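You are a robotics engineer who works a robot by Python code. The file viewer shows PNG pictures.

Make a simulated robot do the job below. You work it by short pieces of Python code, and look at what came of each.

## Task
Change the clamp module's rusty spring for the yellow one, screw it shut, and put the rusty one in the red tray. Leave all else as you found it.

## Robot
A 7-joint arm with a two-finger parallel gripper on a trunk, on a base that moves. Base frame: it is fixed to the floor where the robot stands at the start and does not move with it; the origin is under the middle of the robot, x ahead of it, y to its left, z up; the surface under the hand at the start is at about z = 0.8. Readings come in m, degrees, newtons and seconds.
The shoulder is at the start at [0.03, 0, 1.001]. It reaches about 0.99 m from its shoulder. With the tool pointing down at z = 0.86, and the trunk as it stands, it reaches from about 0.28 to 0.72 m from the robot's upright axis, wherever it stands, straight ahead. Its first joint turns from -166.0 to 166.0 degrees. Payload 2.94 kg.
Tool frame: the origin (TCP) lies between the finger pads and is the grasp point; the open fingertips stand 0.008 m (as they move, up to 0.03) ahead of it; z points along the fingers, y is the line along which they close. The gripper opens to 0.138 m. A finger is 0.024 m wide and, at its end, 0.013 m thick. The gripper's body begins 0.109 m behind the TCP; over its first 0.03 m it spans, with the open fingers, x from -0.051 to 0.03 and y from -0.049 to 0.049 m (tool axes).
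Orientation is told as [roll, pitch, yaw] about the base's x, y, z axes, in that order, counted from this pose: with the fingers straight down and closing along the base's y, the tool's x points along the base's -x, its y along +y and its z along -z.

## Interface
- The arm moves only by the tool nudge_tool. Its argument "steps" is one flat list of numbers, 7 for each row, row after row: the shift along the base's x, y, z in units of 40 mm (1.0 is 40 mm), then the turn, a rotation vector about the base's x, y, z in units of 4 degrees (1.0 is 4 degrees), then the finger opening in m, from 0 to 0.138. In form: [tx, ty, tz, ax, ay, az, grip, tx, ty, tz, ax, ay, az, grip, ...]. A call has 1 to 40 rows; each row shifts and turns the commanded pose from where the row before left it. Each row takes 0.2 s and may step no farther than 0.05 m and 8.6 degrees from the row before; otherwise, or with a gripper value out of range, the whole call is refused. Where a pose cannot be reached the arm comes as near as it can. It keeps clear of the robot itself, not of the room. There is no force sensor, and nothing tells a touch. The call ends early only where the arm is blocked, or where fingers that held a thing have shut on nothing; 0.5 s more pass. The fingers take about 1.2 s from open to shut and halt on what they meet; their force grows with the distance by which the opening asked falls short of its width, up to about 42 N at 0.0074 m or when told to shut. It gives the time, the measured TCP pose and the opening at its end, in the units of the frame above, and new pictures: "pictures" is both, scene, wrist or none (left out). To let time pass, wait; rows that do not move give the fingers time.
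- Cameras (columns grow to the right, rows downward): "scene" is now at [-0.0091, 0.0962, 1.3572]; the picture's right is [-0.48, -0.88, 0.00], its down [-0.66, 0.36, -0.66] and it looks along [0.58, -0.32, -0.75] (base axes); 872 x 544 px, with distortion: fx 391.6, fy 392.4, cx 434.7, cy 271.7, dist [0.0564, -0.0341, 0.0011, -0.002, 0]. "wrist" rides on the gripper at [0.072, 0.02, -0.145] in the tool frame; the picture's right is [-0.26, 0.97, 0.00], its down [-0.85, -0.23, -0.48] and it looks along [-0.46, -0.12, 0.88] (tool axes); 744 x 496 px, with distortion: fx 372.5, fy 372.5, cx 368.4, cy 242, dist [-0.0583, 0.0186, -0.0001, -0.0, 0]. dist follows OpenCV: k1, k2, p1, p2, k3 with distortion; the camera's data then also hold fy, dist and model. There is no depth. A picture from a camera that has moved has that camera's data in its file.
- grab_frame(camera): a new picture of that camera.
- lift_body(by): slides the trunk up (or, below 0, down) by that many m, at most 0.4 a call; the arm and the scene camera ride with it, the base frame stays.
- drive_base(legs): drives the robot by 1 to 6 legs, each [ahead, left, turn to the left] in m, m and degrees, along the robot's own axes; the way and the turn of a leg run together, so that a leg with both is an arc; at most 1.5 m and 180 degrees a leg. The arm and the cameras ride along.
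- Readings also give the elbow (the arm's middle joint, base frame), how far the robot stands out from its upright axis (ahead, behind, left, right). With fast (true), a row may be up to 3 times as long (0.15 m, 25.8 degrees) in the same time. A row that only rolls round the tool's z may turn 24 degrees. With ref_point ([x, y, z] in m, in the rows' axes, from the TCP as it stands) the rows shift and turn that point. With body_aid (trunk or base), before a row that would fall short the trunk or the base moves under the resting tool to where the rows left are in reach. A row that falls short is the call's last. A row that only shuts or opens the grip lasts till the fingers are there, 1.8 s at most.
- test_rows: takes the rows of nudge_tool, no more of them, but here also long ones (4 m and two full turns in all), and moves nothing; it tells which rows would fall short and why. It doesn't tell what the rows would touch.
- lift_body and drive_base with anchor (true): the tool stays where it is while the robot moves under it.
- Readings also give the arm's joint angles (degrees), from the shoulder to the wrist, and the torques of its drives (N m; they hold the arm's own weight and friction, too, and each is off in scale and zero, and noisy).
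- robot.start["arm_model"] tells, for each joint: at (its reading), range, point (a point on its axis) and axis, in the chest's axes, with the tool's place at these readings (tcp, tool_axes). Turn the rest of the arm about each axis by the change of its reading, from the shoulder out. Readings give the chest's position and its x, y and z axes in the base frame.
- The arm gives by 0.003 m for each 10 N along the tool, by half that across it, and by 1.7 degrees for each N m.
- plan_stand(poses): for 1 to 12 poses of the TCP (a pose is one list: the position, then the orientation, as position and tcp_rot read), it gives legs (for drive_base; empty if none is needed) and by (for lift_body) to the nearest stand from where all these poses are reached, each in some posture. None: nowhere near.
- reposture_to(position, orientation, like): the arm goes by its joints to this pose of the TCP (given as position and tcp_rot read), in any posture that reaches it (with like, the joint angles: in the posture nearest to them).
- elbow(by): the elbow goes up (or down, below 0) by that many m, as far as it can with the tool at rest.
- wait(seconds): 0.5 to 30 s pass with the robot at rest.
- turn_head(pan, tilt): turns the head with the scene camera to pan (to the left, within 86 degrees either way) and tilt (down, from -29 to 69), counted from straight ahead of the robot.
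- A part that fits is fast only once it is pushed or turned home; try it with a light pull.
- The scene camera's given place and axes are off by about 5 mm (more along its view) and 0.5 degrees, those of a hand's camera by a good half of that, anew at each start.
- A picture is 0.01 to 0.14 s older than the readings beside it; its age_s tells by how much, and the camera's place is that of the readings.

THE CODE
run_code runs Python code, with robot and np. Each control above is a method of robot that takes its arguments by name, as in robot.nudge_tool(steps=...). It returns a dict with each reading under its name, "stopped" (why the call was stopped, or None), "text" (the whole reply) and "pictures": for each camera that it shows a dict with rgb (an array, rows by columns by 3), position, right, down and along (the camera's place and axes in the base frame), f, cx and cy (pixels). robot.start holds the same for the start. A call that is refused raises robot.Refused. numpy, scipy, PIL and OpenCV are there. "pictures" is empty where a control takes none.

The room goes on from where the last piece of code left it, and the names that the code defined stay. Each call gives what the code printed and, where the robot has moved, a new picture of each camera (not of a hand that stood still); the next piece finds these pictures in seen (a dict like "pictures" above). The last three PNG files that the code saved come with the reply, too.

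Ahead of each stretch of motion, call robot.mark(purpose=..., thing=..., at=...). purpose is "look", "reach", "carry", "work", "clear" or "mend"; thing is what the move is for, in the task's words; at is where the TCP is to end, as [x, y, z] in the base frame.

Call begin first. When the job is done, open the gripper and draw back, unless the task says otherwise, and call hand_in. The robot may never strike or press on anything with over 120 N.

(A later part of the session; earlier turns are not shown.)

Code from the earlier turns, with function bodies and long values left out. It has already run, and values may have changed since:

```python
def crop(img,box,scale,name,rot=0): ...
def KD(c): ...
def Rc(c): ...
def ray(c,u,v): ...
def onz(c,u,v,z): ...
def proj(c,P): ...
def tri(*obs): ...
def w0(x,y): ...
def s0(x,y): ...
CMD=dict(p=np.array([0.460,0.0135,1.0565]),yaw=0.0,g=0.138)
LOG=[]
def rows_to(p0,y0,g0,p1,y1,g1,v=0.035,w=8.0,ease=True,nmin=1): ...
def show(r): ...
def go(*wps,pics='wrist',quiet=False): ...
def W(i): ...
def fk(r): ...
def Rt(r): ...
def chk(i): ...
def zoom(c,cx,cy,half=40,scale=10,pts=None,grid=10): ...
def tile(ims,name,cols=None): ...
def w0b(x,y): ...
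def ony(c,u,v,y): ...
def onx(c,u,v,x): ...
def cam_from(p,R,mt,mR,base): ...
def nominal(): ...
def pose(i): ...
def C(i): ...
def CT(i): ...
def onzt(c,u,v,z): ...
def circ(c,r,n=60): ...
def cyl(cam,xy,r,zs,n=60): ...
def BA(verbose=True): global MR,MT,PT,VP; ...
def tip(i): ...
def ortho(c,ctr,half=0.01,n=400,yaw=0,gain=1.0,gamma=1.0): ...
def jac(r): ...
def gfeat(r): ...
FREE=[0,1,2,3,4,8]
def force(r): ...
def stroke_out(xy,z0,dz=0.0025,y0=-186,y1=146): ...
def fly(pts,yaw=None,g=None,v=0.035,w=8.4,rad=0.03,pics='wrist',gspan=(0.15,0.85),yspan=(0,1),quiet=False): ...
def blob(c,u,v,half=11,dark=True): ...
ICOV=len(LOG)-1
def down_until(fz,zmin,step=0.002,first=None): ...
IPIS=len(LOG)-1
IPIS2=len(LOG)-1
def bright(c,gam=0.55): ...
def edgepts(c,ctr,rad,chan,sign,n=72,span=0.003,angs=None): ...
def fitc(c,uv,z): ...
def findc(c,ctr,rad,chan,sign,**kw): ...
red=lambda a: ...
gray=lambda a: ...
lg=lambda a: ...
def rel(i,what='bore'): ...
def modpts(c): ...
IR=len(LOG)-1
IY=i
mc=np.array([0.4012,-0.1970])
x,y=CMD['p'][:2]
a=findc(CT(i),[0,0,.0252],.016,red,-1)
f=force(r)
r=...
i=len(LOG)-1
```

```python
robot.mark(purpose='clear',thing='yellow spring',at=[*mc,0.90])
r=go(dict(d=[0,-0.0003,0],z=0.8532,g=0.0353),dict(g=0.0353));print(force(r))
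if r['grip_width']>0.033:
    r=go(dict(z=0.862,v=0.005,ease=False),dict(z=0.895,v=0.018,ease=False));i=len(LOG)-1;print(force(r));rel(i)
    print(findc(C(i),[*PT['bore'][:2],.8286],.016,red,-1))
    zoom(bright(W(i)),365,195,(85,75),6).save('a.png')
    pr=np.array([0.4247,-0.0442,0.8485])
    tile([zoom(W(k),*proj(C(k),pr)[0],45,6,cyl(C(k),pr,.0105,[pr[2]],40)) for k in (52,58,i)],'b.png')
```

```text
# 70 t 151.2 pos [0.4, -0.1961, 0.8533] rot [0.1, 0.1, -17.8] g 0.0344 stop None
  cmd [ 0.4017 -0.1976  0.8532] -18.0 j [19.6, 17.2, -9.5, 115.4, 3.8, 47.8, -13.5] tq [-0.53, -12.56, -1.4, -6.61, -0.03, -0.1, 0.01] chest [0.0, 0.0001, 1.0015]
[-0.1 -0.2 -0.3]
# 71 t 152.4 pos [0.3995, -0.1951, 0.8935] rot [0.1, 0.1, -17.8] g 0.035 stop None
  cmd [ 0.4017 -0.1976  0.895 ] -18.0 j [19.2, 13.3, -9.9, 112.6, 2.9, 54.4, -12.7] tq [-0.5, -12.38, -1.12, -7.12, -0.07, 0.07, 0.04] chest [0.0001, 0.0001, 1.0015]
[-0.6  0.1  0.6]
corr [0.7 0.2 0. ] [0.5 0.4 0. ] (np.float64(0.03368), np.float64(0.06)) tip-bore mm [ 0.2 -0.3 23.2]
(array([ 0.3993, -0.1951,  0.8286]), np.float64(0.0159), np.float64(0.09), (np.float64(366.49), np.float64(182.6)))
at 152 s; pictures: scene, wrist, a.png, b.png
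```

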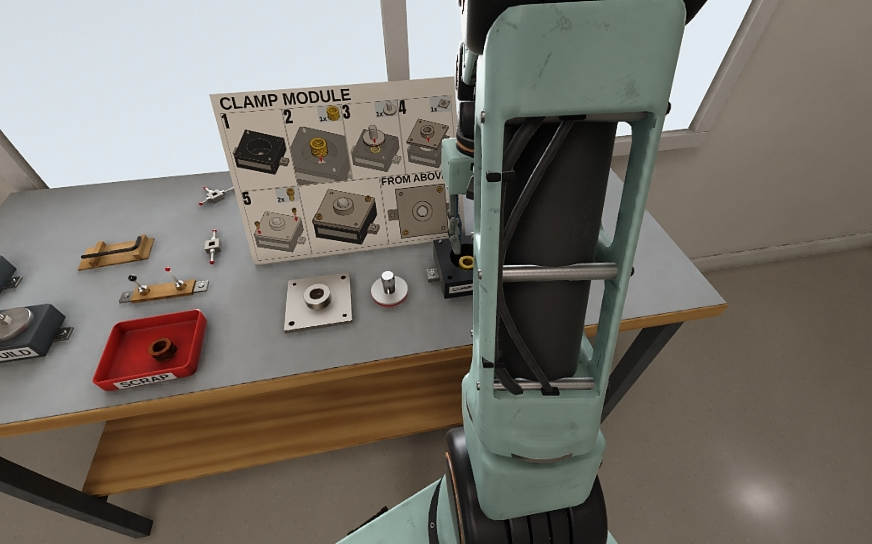

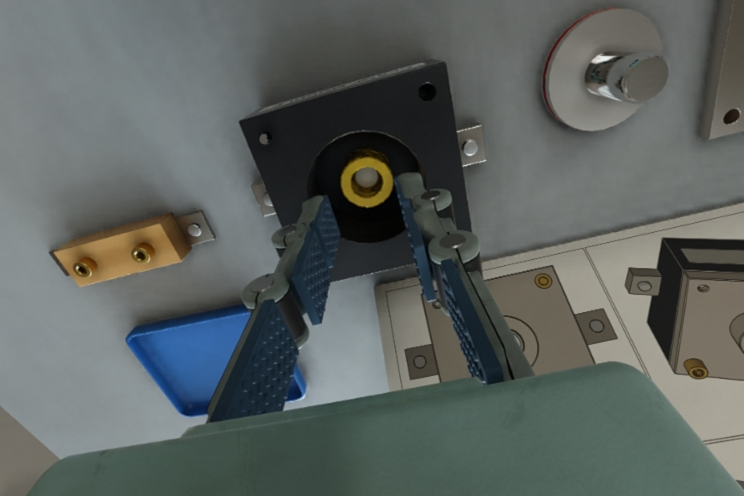

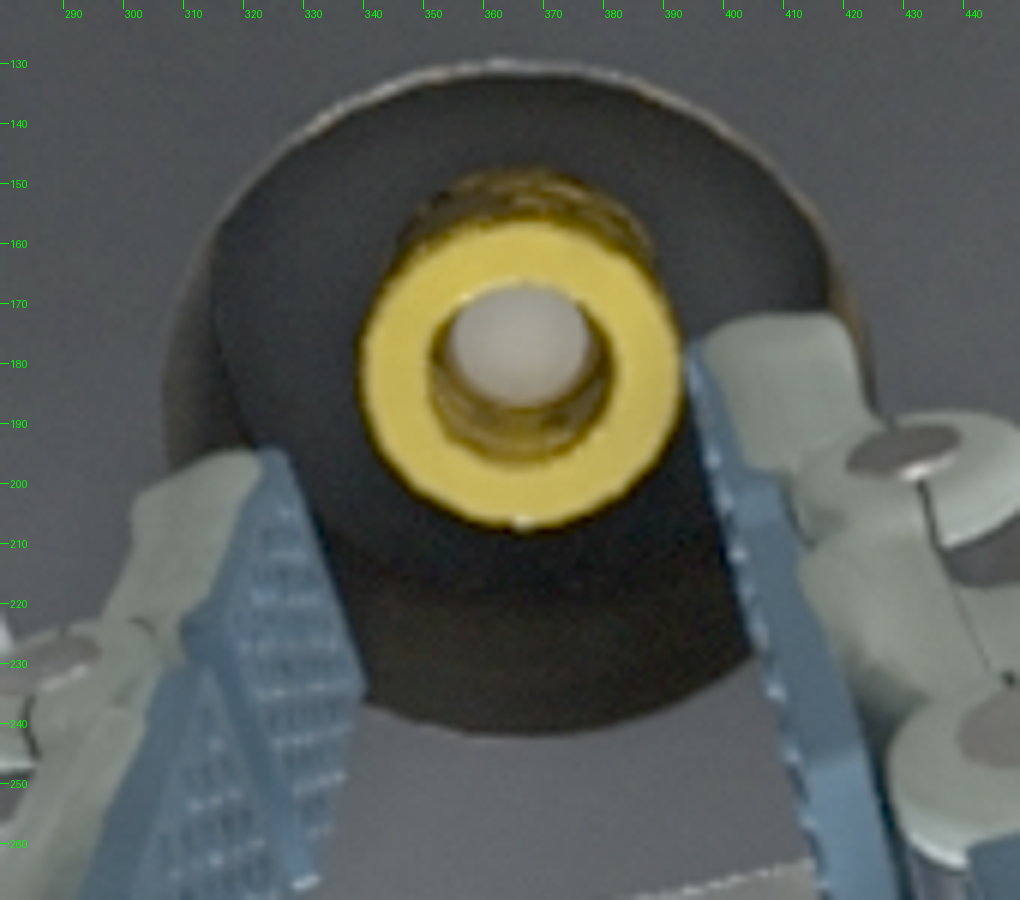

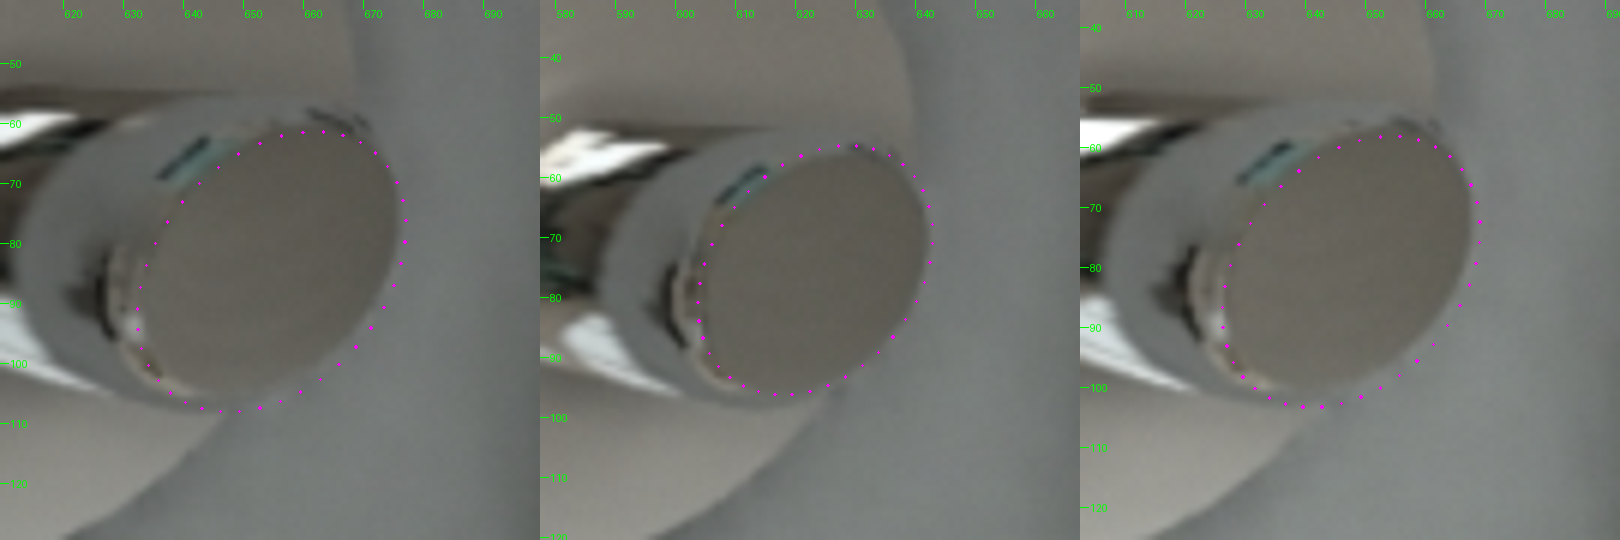

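```python
FREE.append(71)
pp=np.array([0.4257,-0.0458])
robot.mark(purpose='reach',thing='piston',at=[*pp,0.8566])
x,y=CMD['p'][:2]
r=fly([[x,y+0.02,0.91],[*pp,0.915],[*pp,0.8566]],g=0.042,v=0.028,rad=0.025,pics=None);print(tip(r),force(r))
r=go(dict(g=0.0));print(tip(r),force(r))
robot.mark(purpose='carry',thing='piston, into the clamp module',at=[*mc,0.887])
mc=np.array([0.4015,-0.1976])
r=fly([[*pp,0.935],[*mc,0.935],[*mc,0.907]],v=0.028,rad=0.022);i=len(LOG)-1;print(tip(r),force(r))
tile([zoom(bright(W(k),.8),365,180,(75,75),5) for k in (IPIS,i)],'a.png')
for k in (IPIS,47,48,IPIS2,i-1,i):
    print(k,findc(CT(k),[0,0,.0475],.0325,lambda a:a[...,1],-1,angs=np.arange(-60,45,3),span=.002), findc(CT(k),[0,0,.0082],.0108,gray,-1,angs=np.r_[np.arange(-40,40,4),np.arange(140,230,4)],span=.0015))
def rel2(i):
    c=C(i)
    b=findc(c,PT['b1'],.0042,lg,1,span=.002);d=PT['b1']-b[0]
    print(i,'corr',(d*1000).round(1),'tip-bore mm',((tip(i)+d-PT['bore'])*1000).round(1),LOG[i]['r']['tcp_rot'])
rel2(IPIS);rel2(47);rel2(i)
```

```text
# 72 t 154.8 pos [0.4245, -0.0441, 0.8553] rot [0.1, 0.0, -18.1] g 0.0406 stop None
  cmd [ 0.4257 -0.0458  0.8566] -18.0 j [4.5, 13.7, -2.0, 119.6, 0.6, 46.7, 11.1] tq [0.09, -11.99, -0.77, -6.87, 0.11, -0.07, -0.04] chest [0.0, 0.0001, 1.0016]
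[ 0.4244 -0.0438  0.8257] [0.  0.2 0.7]
# 73 t 155.6 pos [0.4247, -0.0442, 0.8554] rot [0.1, 0.0, -18.1] g 0.0241 stop None
  cmd [ 0.4257 -0.0458  0.8566] -18.0 j [4.6, 13.7, -2.0, 119.6, 0.6, 46.6, 11.1] tq [-0.28, -11.46, -0.84, -6.69, 0.02, -0.03, 0.01] chest [0.0, 0.0001, 1.0015]
[ 0.4247 -0.0445  0.8257] [-0.1 -0.  -0.1]
# 74 t 158.2 pos [0.4002, -0.1971, 0.9066] rot [0.0, 0.0, -18.1] g 0.0241 stop None
  cmd [ 0.4015 -0.1976  0.907 ] -18.0 j [18.3, 12.3, -10.9, 111.9, 2.8, 55.9, -12.5] tq [-0.31, -12.12, -1.07, -8.55, 0.12, -0.19, -0.05] chest [0.0001, 0.0001, 1.0015]
[ 0.4007 -0.1969  0.877 ] [0.6 0.  2. ]
46 (array([-0.0014,  0.    ,  0.0475]), np.float64(0.0337), np.float64(0.06), (np.float64(366.42), np.float64(197.14))) (array([0.0011, 0.0005, 0.0082]), np.float64(0.01145), np.float64(0.15), (np.float64(365.4), np.float64(222.98)))
47 (array([-0.001 ,  0.    ,  0.0475]), np.float64(0.03347), np.float64(0.05), (np.float64(366.22), np.float64(196.44))) (array([-0.0004,  0.0002,  0.0082]), np.float64(0.01011), np.float64(0.09), (np.float64(365.59), np.float64(225.92)))
48 (array([0.0003, 0.0001, 0.0475]), np.float64(0.03313), np.float64(0.12), (np.float64(365.65), np.float64(194.27))) (array([-0.0003,  0.0003,  0.0082]), np.float64(0.01014), np.float64(0.04), (np.float64(365.74), np.float64(225.71)))
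50 (array([0.0008, 0.0005, 0.0475]), np.float64(0.03265), np.float64(0.04), (np.float64(366.14), np.float64(193.27))) (array([-0.0003,  0.0002,  0.0082]), np.float64(0.01019), np.float64(0.08), (np.float64(365.6), np.float64(225.75)))
73 (array([0.0014, 0.0005, 0.0475]), np.float64(0.03289), np.float64(0.07), (np.float64(365.9), np.float64(192.3))) (array([-0.0007, -0.0006,  0.0082]), np.float64(0.01086), np.float64(0.22), (np.float64(364.28), np.float64(226.89)))
74 (array([-0.0003, -0.0001,  0.0475]), np.float64(0.03372), np.float64(0.05), (np.float64(365.71), np.float64(195.36))) (array([-0.0007, -0.0005,  0.0082]), np.float64(0.01092), np.float64(0.23), (np.float64(364.36), np.float64(226.88)))
46 corr [ 0.1 -0.   0. ] tip-bore mm [-0.3  0.3 15. ] [0.0, 0.0, -17.9]
47 corr [-0.3  0.1  0. ] tip-bore mm [-0.4  0.3 21.7] [0.0, 0.0, -17.8]
74 corr [-0.8  0.4  0. ] tip-bore mm [-0.2 -1.3 35.3] [0.0, 0.0, -18.1]
at 158 s; pictures: scene, wrist, a.png
```

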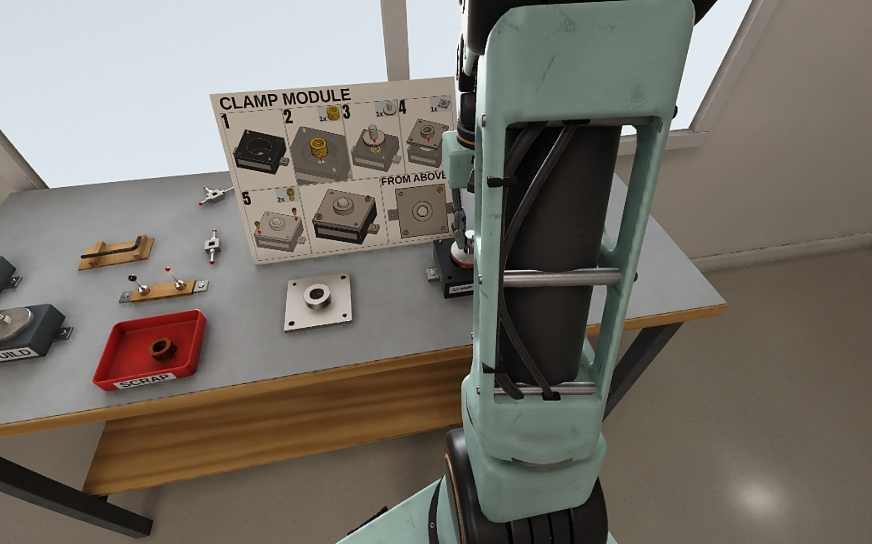

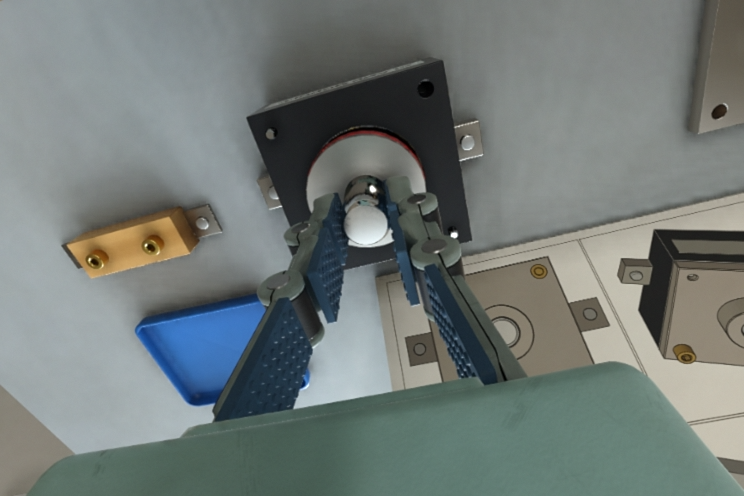

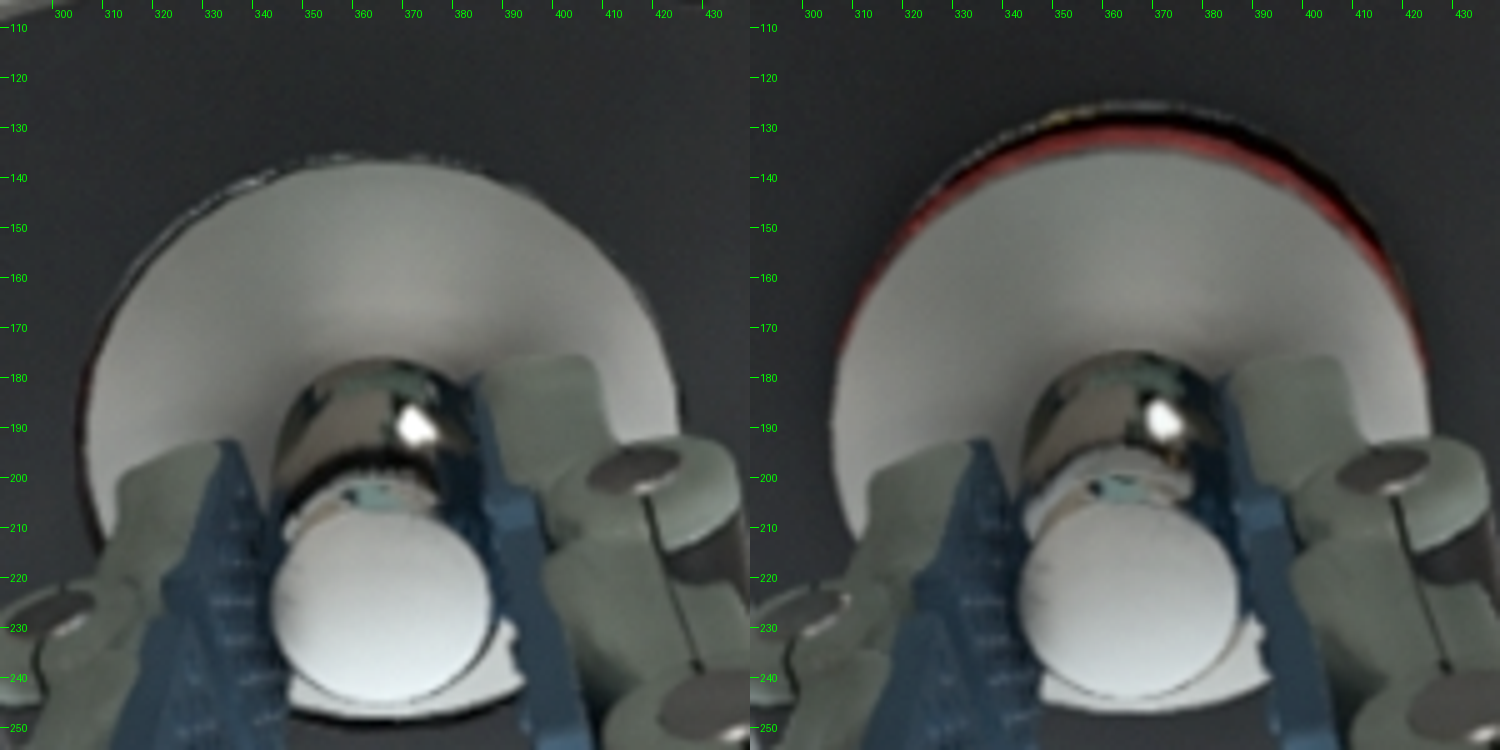

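```python
r=go(dict(d=[0.0005,0.0009,0],z=0.902,v=0.005,ease=False),quiet=True);i=len(LOG)-1;print(force(r));rel2(i)
b=findc(C(i),PT['b1'],.0042,lg,1,span=.002);e=(tip(i)+PT['b1']-b[0]-PT['bore'])[:2]-[0.00035,0.0001]
r=go(dict(d=[*(-0.7*e),0],z=0.8965,v=0.003,ease=False),quiet=True);i=len(LOG)-1;f=force(r);print(f);rel2(i)
if f[2]>-2:
    r=down_until(-2,0.882,step=0.002,first=0.886);rel2(len(LOG)-1)
i=len(LOG)-1
tile([zoom(bright(W(k),.8),365,180,(75,75),5) for k in (IPIS,i)],'a.png')
```

```text
[-0.  -0.2  2.5]
75 corr [-1. -0.  0.] tip-bore mm [-0.1 -0.1 29.7] [0.1, 0.0, -18.1]
[-0.1  0.4  1.7]
76 corr [-0.6  0.8  0. ] tip-bore mm [ 0.3 -0.  23.9] [0.0, 0.0, -18.1]
77 0.886 [1.2 3.1 2.4] [ 0.4011 -0.1958  0.8561]
78 0.884 [ 0.8  3.2 -2.9] [ 0.4009 -0.1956  0.8561]
78 corr [0.  0.5 0. ] tip-bore mm [ 0.8  0.1 14.4] [-0.1, -0.1, -17.9]
at 161 s; pictures: scene, wrist, a.png
```

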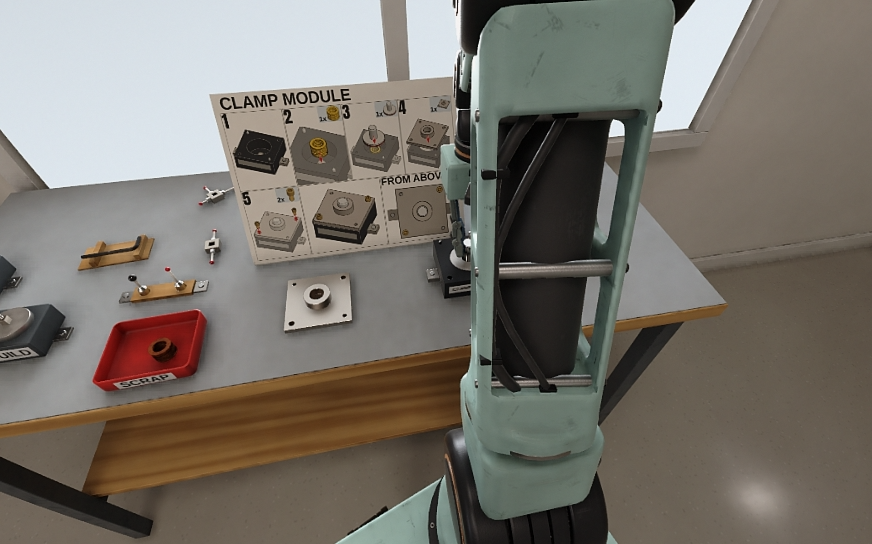

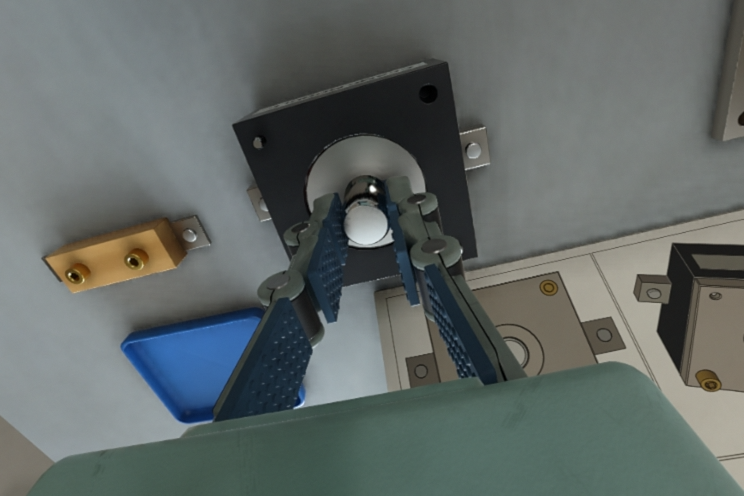

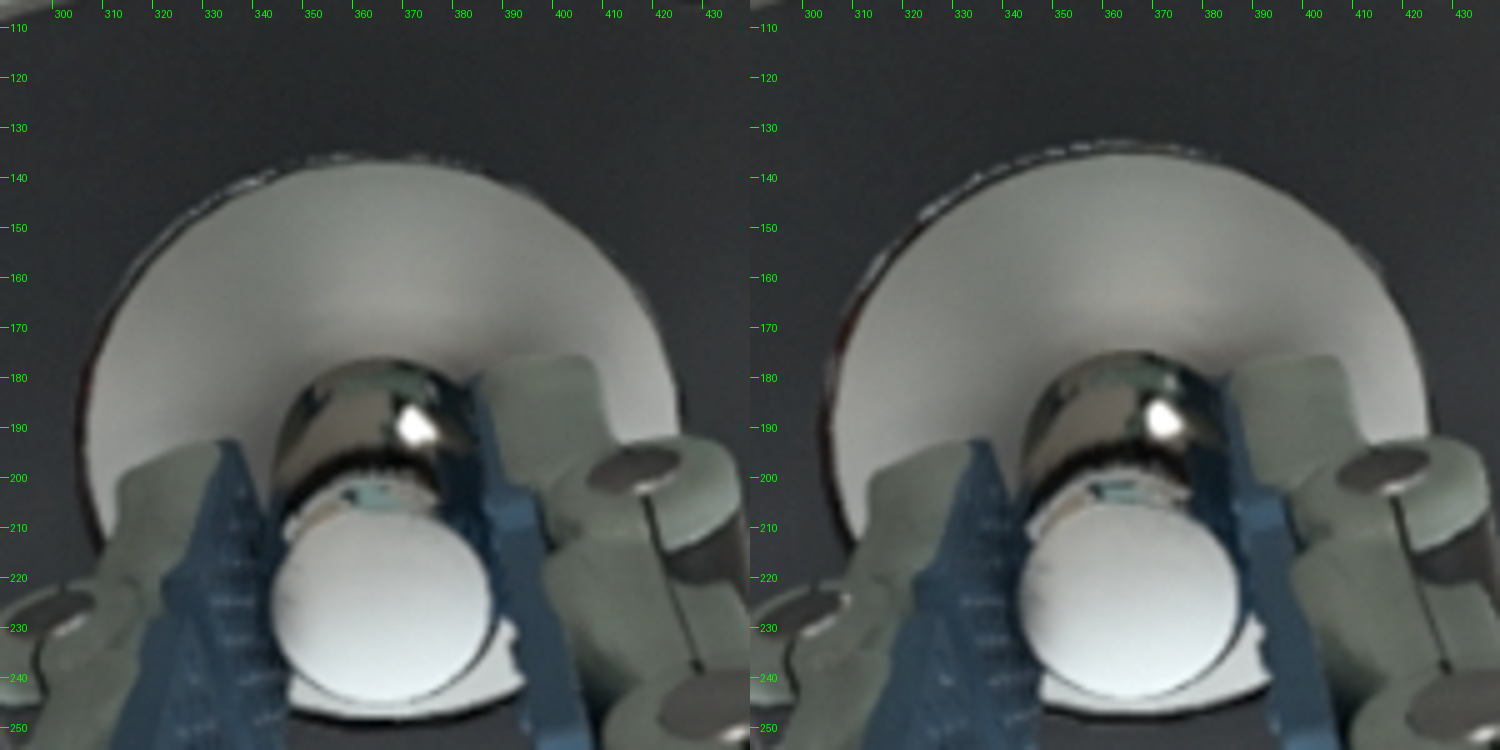

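```python
print(CMD)
r=go(dict(d=[-0.0003,-0.0008,0.001]),pics=None,quiet=True)
robot.mark(purpose='clear',thing='piston',at=[*mc,0.925])
r=go(dict(g=0.040),pics=None,quiet=True)
cp=np.array([0.4668,0.0728])
robot.mark(purpose='reach',thing='cover',at=[*cp,0.8405])
x,y=CMD['p'][:2]
r=fly([[x,y,0.94],[*cp,0.905],[*cp,0.862]],g=0.064,v=0.032,rad=0.025);i=len(LOG)-1;print(tip(r),force(r));FREE.append(i)
def coverholes(c,z,guess):
    return [findc(c,[*g[:2],z],rr,lg,1,span=.0022) for g,rr in zip(guess,(.0052,.0040))]
REF=coverholes(CT(ICOV),0.0318,[onz(CT(ICOV),433,97,.0318),onz(CT(ICOV),256,147,.0318)]);print(REF)
p,R=pose(43);G=[p+R@a[0] for a in REF]
now=coverholes(C(i),G[0][2],G);print(G,now)
```

```text
{'p': array([ 0.4023, -0.1966,  0.884 ]), 'yaw': np.float64(-18.0), 'g': np.float64(0.0)}
# 81 t 165.0 pos [0.4637, 0.0743, 0.8636] rot [0.1, -0.1, -18.1] g 0.0635 stop None
  cmd [0.4668 0.0728 0.862 ] -18.0 j [-7.4, 18.9, 2.6, 110.6, -1.0, 50.4, 28.6] tq [0.08, -13.65, -0.72, -6.89, 0.14, -0.16, -0.03] chest [0.0, 0.0001, 1.0016]
[0.4653 0.0737 0.8329] [ 0.3  0.4 -0.3]
[(array([0.0443, 0.0443, 0.0318]), np.float64(0.00443), np.float64(0.05), (np.float64(432.78), np.float64(96.74))), (array([ 0.0444, -0.0433,  0.0318]), np.float64(0.0032), np.float64(0.12), (np.float64(256.06), np.float64(146.23)))]
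[array([0.438 , 0.1301, 0.8083]), array([0.4106, 0.0469, 0.8084])] [(array([0.4377, 0.1304, 0.8083]), np.float64(0.00457), np.float64(0.09), (np.float64(427.95), np.float64(91.3))), (array([0.4101, 0.0468, 0.8083]), np.float64(0.00331), np.float64(0.11), (np.float64(268.29), np.float64(136.04)))]
at 165 s; pictures: scene, wrist
```

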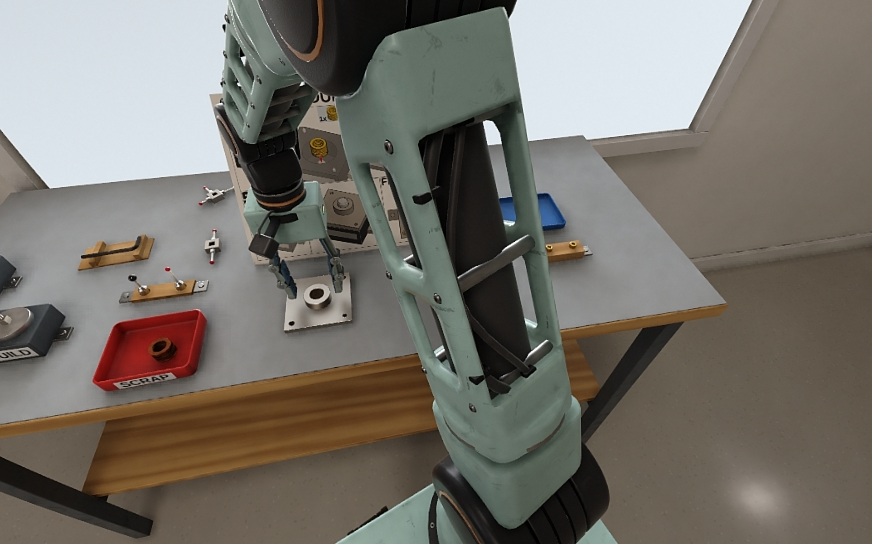

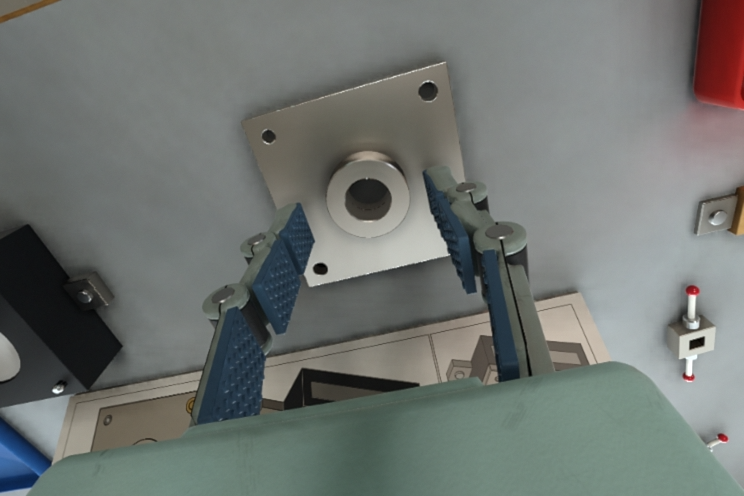

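```python
r=go(dict(d=[0.0003,0.0004,0],z=0.8402,g=0.058,v=0.012),dict(g=0.0));i=len(LOG)-1;print(tip(r),force(r))
print(coverholes(CT(i),0.0318,[a[0] for a in REF]))
mc=np.array([0.4013,-0.1970])
robot.mark(purpose='carry',thing='cover, onto the clamp module',at=[*mc,0.8843])
x,y=CMD['p'][:2]
r=fly([[x,y,0.91],[0.425,-0.08,0.94],[*mc,0.94],[*mc,0.927]],v=0.026,rad=0.035,pics='both');i=len(LOG)-1;print(tip(r),force(r))
print(coverholes(CT(i),0.0318,[a[0] for a in REF]))
tile([zoom(W(k),355,180,(135,130),3) for k in (ICOV,i)],'a.png')
```

```text
# 82 t 167.0 pos [0.4652, 0.0752, 0.8397] rot [0.2, -0.1, -18.2] g 0.046 stop None
  cmd [0.4671 0.0732 0.8402] -18.0 j [-7.6, 21.1, 2.5, 111.7, -1.1, 47.1, 28.8] tq [0.32, -13.93, -0.22, -6.42, 0.34, -0.37, -0.29] chest [0.0, 0.0001, 1.0015]
[0.4659 0.075  0.8098] [ 0.7  1.3 -1.4]
[(array([0.0442, 0.0442, 0.0318]), np.float64(0.00469), np.float64(0.11), (np.float64(432.47), np.float64(97.05))), (array([ 0.044 , -0.0437,  0.0318]), np.float64(0.0035), np.float64(0.05), (np.float64(255.76), np.float64(147.28)))]
# 83 t 170.8 pos [0.4008, -0.1957, 0.9257] rot [0.1, 0.0, -18.1] g 0.0457 stop None
  cmd [ 0.4013 -0.197   0.927 ] -18.0 j [17.2, 10.8, -11.9, 110.3, 2.8, 59.2, -12.2] tq [-0.2, -15.9, -1.26, -10.87, -0.01, 0.04, -0.01] chest [0.0005, -0.0001, 1.0015]
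[ 0.4007 -0.1951  0.8962] [-0.4  0.1 10.7]
[(array([0.0442, 0.0441, 0.0318]), np.float64(0.00455), np.float64(0.05), (np.float64(432.37), np.float64(97.11))), (array([ 0.044 , -0.0434,  0.0318]), np.float64(0.0036), np.float64(0.09), (np.float64(256.36), np.float64(147.16)))]
at 171 s; pictures: scene, wrist, a.png
```

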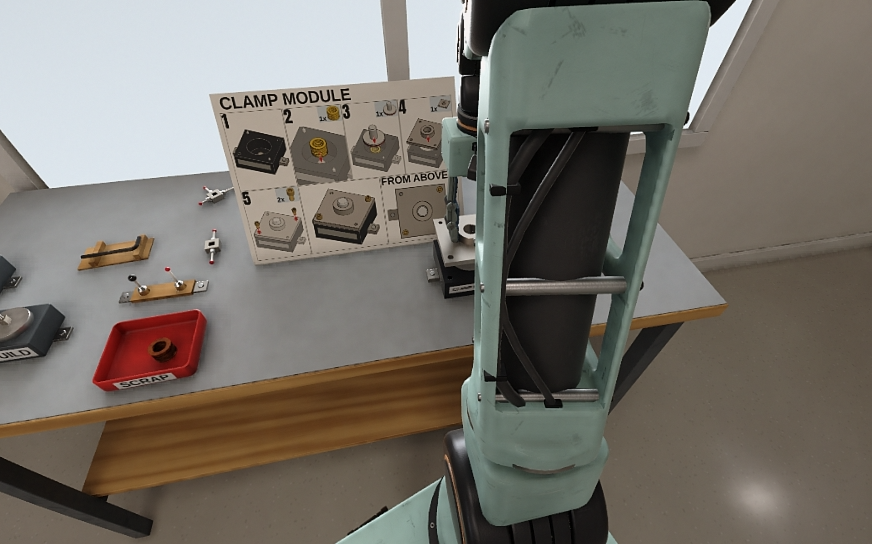

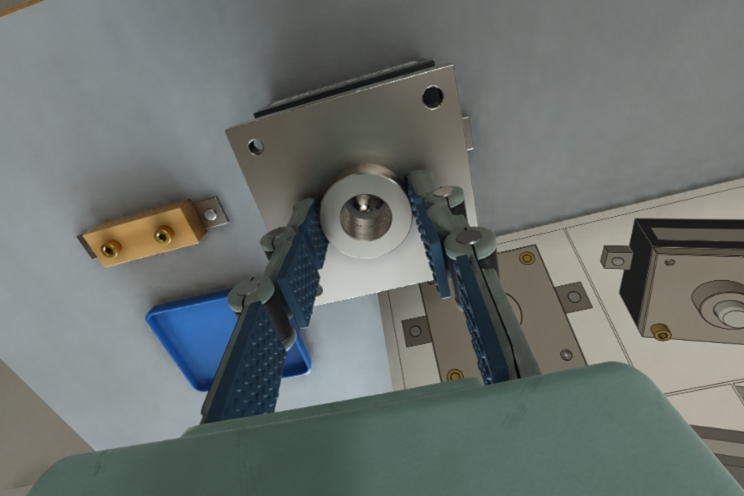

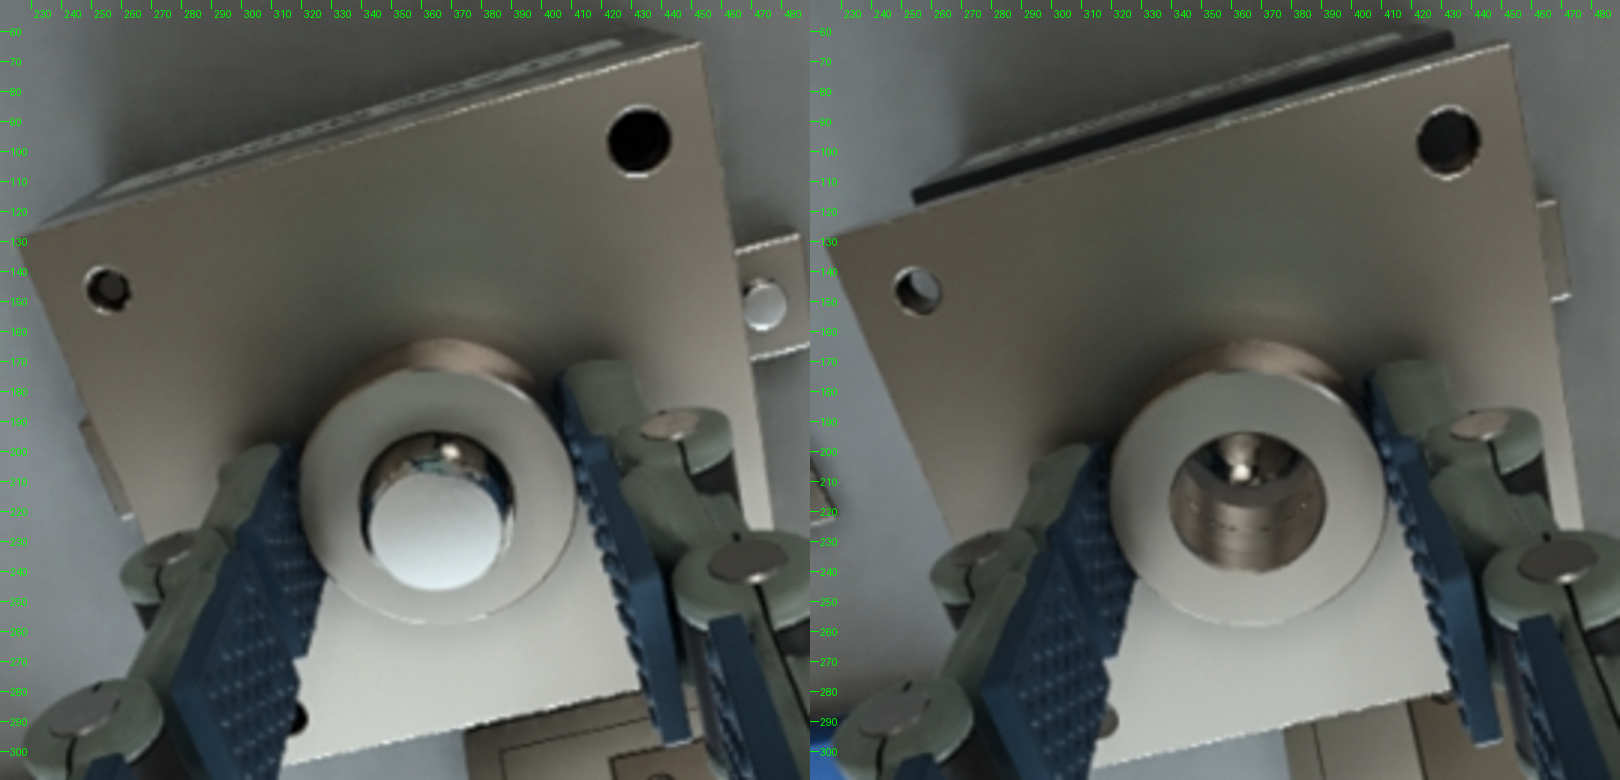

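```python
ok=True
for z,v in ((0.917,0.005),(0.895,0.008),(0.888,0.0035)):
    r=go(dict(z=z,v=v,ease=False),quiet=True);f=force(r);print(len(LOG)-1,z,f,tip(r),r['tcp_rot'])
    if f[2]<5 or r['stopped']: ok=False;break
if ok: r=down_until(1,0.878,step=0.0015,first=0.8815)
i=len(LOG)-1
tile([zoom(W(k),355,180,(135,130),3) for k in (ICOV,i)],'a.png')
```

```text
84 0.917 [-1.   0.5 10.5] [ 0.4001 -0.1954  0.8866] [0.1, -0.1, -18.2]
85 0.895 [-0.   0.3 10.2] [ 0.4004 -0.1956  0.8647] [0.1, 0.0, -18.1]
86 0.888 [0.3 0.4 9.2] [ 0.4006 -0.1953  0.8581] [0.1, 0.0, -18.1]
87 0.8815 [-0.7 -0.3  0.7] [ 0.4003 -0.1955  0.8547]
at 174 s; pictures: scene, wrist, a.png
```

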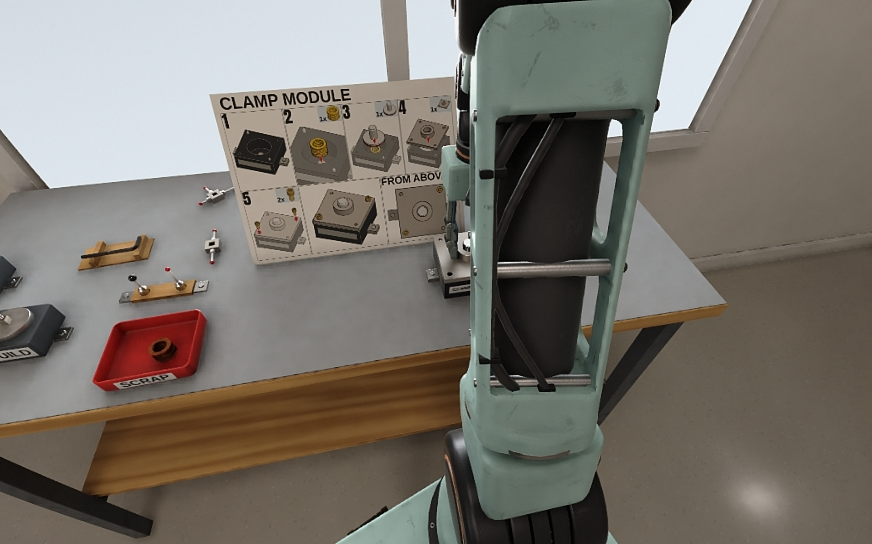

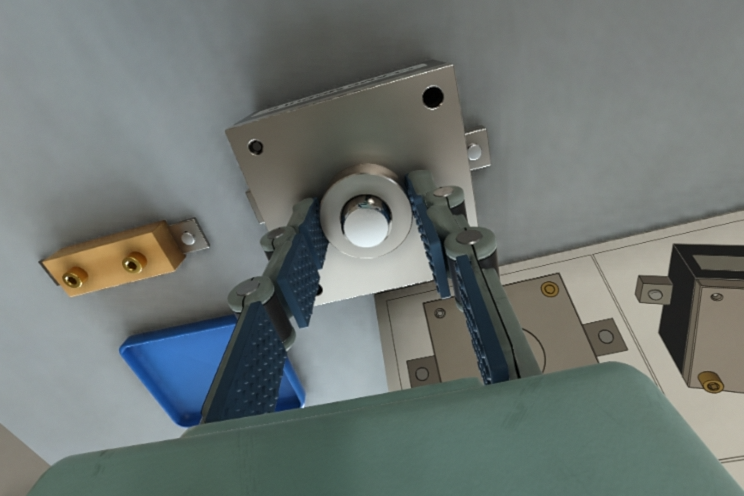

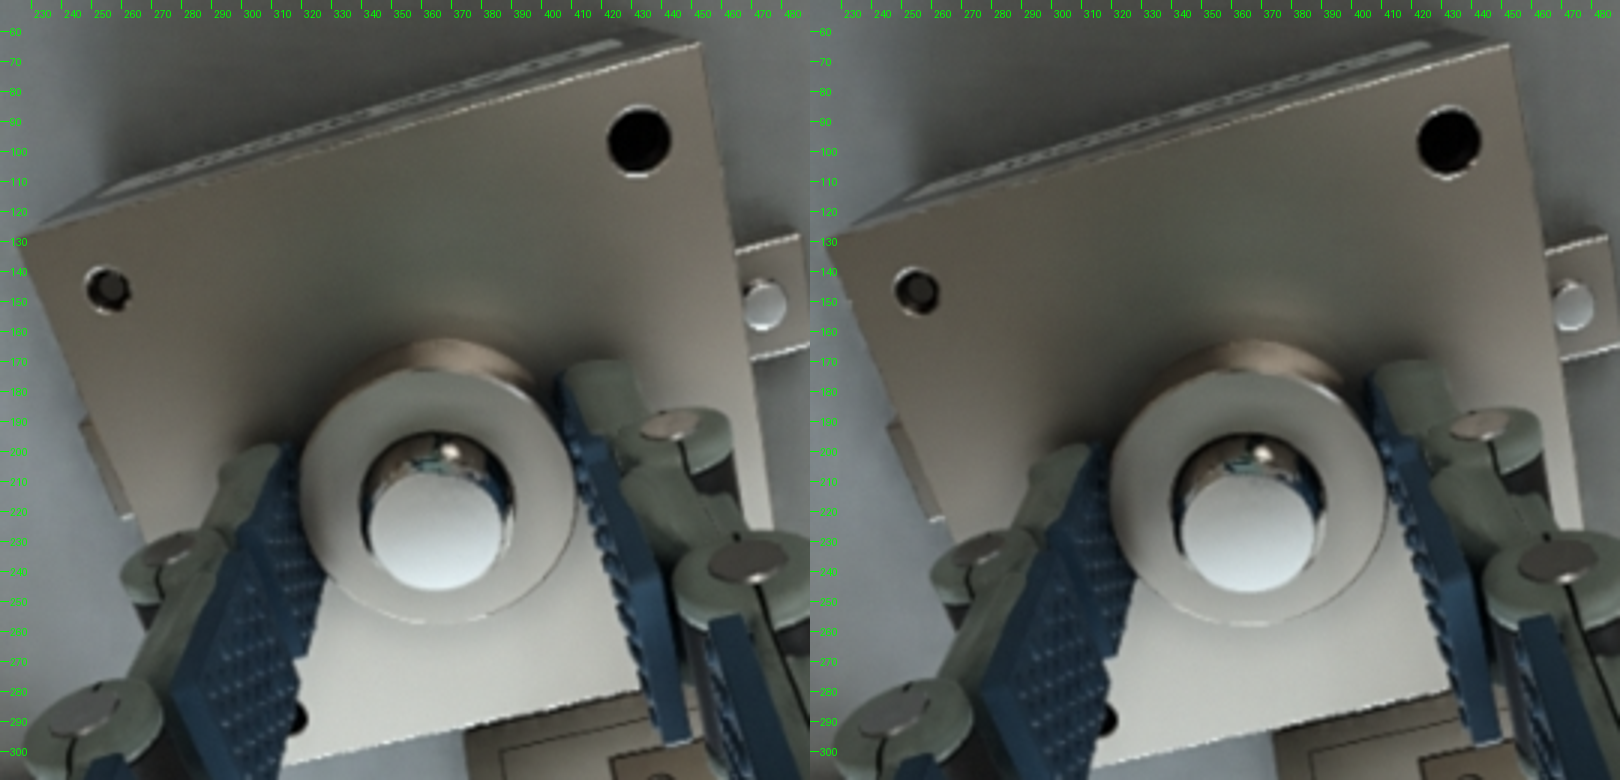

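```python
hs=lambda H:np.array([H[0],H[1],H[2]+0.008])
H1,H2=PT['H1'],PT['H2']
ims=[zoom(W(k),*proj(C(k),hs(H1))[0],20,9,cyl(C(k),H1,.0065,[H1[2]+.008],24)) for k in (21,29,35,37,87)]
ims+=[zoom(W(k),*proj(C(k),hs(H2))[0],20,9,cyl(C(k),H2,.0065,[H2[2]+.008],24)) for k in (35,37,40,56,87)]
tile(ims,'a.png',5)
```

```text
at 174 s; pictures: a.png
```

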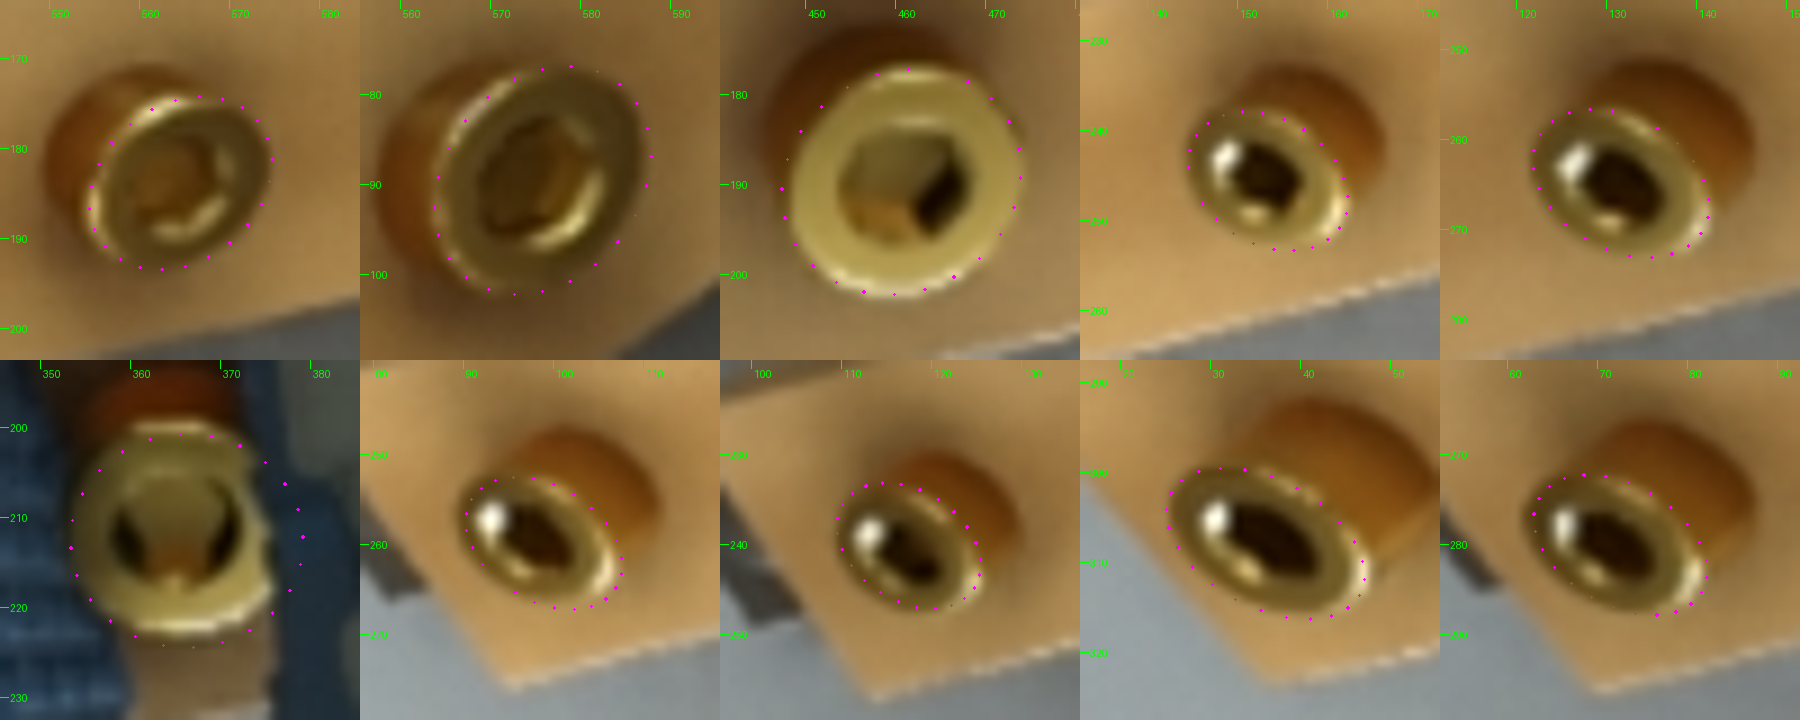

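```python
robot.mark(purpose='clear',thing='cover',at=[*mc,0.925])
r=go(dict(z=0.8838,g=0.060),dict(g=0.060),pics=None,quiet=True)
OFF=np.array([0.0007,-0.0016])
h=H1[:2]+OFF
robot.mark(purpose='reach',thing='near screw, in the holder',at=[*h,0.8495])
r=fly([[*mc,0.935],[*h,0.915],[*h,0.866]],yaw=60,g=0.026,gspan=(0.35,0.8),yspan=(0.08,1),rad=0.025);i=len(LOG)-1;print(tip(r),force(r));FREE.append(i)
zoom(W(i),365,200,(35,35),12,cyl(C(i),H1,.0065,[H1[2]+.008],24)).save('a.png');print(proj(C(i),hs(H1)))
```

```text
# 89 t 177.5 pos [0.3583, -0.3552, 0.8639] rot [0.0, 0.0, 60.1] g 0.0253 stop None
  cmd [ 0.3596 -0.358   0.866 ] 60.0 j [42.6, 24.8, -5.9, 101.4, 3.0, 54.0, -109.8] tq [-0.17, -15.51, -0.84, -7.28, 0.1, -0.16, -0.03] chest [0.0, 0.0, 1.0015]
[ 0.3584 -0.356   0.8339] [0.4 0.  0.1]
[[364.3336 201.5395]]
at 177 s; pictures: scene, wrist, a.png
```

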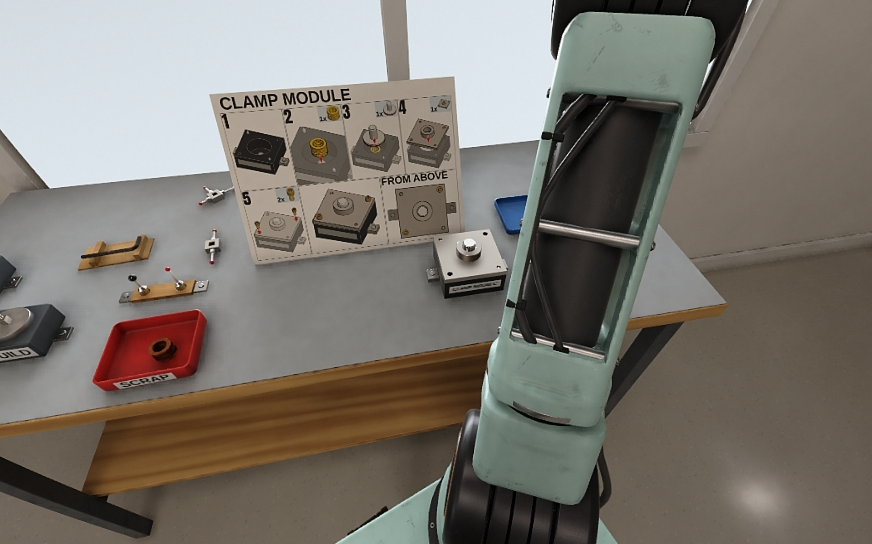

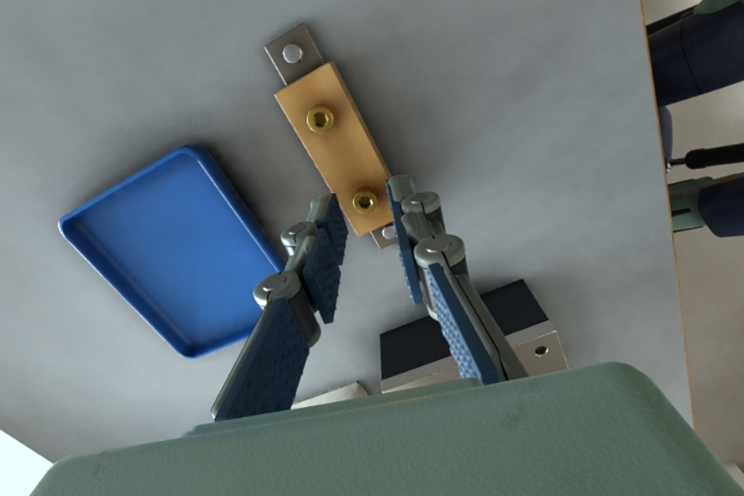

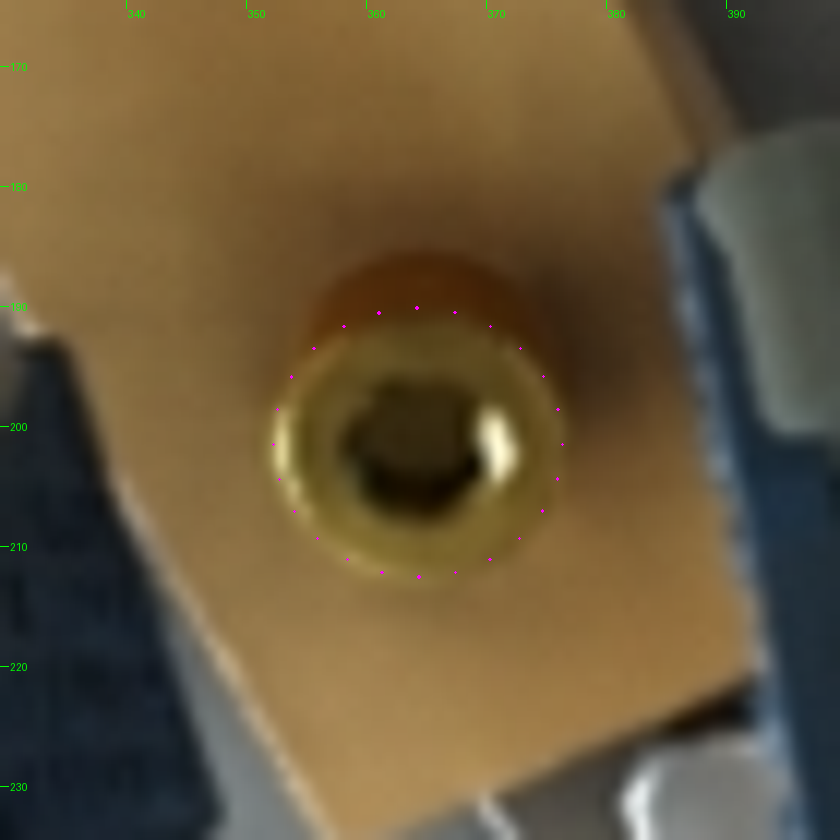

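```python
r=go(dict(d=[0.0005,-0.0002,0],z=0.8503,g=0.022,v=0.01),pics=None);print(tip(r),force(r))
r=go(dict(g=0.0));ig=len(LOG)-1;print(tip(r),force(r))
s1=PT['s1'][:2]+np.array([0.0002,-0.0010])
robot.mark(purpose='carry',thing='near screw, into the cover',at=[*s1,0.889])
x,y=CMD['p'][:2]
r=fly([[x,y,0.945],[*s1,0.945],[*s1,0.912]],yaw=146,yspan=(0.1,1),v=0.03,rad=0.035);i=len(LOG)-1;print(tip(r),force(r));FREE.append(i)
def relc(i,keys=('h1','h2')):
    c=C(i);ds=[]
    for k in keys:
        b=findc(c,PT[k],.0034,lg,1,span=.0018);ds.append(PT[k]-b[0])
    d=np.mean(ds,0);print(i,'corr',(np.array(ds)*1000).round(1).tolist());return d
d=relc(i);print('tip-s1',(tip(i)+d-PT['s1'])*1000)
for k in (7,9,11,13,15): print(k,(tip(k)+relc(k)-PT['s1'])*1000)
ov=lambda i:np.vstack([cyl(CT(i),[0,0],.0065,[.022,.030],30),cyl(CT(i),[0,0],.004,[.044],30)])
tile([zoom(W(ig),365,200,(30,35),12,ov(ig)),zoom(W(i),365,200,(30,35),12,np.vstack([ov(i),cyl(C(i),PT['s1']-d,.0047,[.8526],30)]))],'a.png')
```

```text
# 90 t 178.4 pos [0.359, -0.3557, 0.8501] rot [-0.1, 0.0, 60.1] g 0.0226 stop None
  cmd [ 0.3601 -0.3582  0.8503] 60.0 j [42.7, 25.9, -5.7, 102.2, 3.2, 51.9, -109.8] tq [-0.3, -14.89, -1.18, -6.87, 0.02, -0.11, 0.03] chest [0.0, 0.0001, 1.0015]
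[ 0.3593 -0.3557  0.8201] [ 0.1 -0.2 -1. ]
# 91 t 179.2 pos [0.3591, -0.3557, 0.8505] rot [0.0, -0.1, 60.0] g 0.012 stop None
  cmd [ 0.3601 -0.3582  0.8503] 60.0 j [42.7, 25.9, -5.7, 102.2, 3.2, 52.0, -109.8] tq [-0.36, -14.44, -1.19, -6.69, 0.01, -0.09, 0.02] chest [-0.0001, 0.0002, 1.0016]
[ 0.36   -0.3555  0.8203] [ 0.  -0.1 -1.7]
# 92 t 182.4 pos [0.3722, -0.1375, 0.9107] rot [0.1, -0.1, 146.1] g 0.012 stop None
  cmd [ 0.3728 -0.141   0.912 ] 146.0 j [33.7, 4.8, 12.2, 120.6, -1.2, 54.8, -166.9] tq [-0.65, -9.78, -0.39, -7.24, -0.07, -0.12, 0.03] chest [0.0001, 0.0001, 1.0016]
[ 0.3722 -0.1375  0.8813] [-0.  -0.3 -0.2]
92 corr [[-0.3, -0.9, 0.0], [-0.1, -0.7, 0.0]]
tip-s1 [-0.5847  1.7222 20.3289]
7 corr [[0.0, -0.2, 0.0], [0.5, 0.1, 0.0]]
7 [-0.0911 -0.274  -5.1608]
9 corr [[-0.0, -0.1, 0.0], [0.7, -0.2, 0.0]]
9 [-0.5558 -0.042  -4.6467]
11 corr [[0.3, 0.5, 0.0], [0.4, 0.5, 0.0]]
11 [-0.0991 -0.0498 -3.5336]
13 corr [[-0.6, -0.4, 0.0], [-0.2, -0.5, 0.0]]
13 [-0.142  -0.1464 -3.2967]
15 corr [[-0.2, -0.0, 0.0], [0.2, 0.2, 0.0]]
15 [-0.8406  0.4477  0.6797]
at 182 s; pictures: scene, wrist, a.png
```

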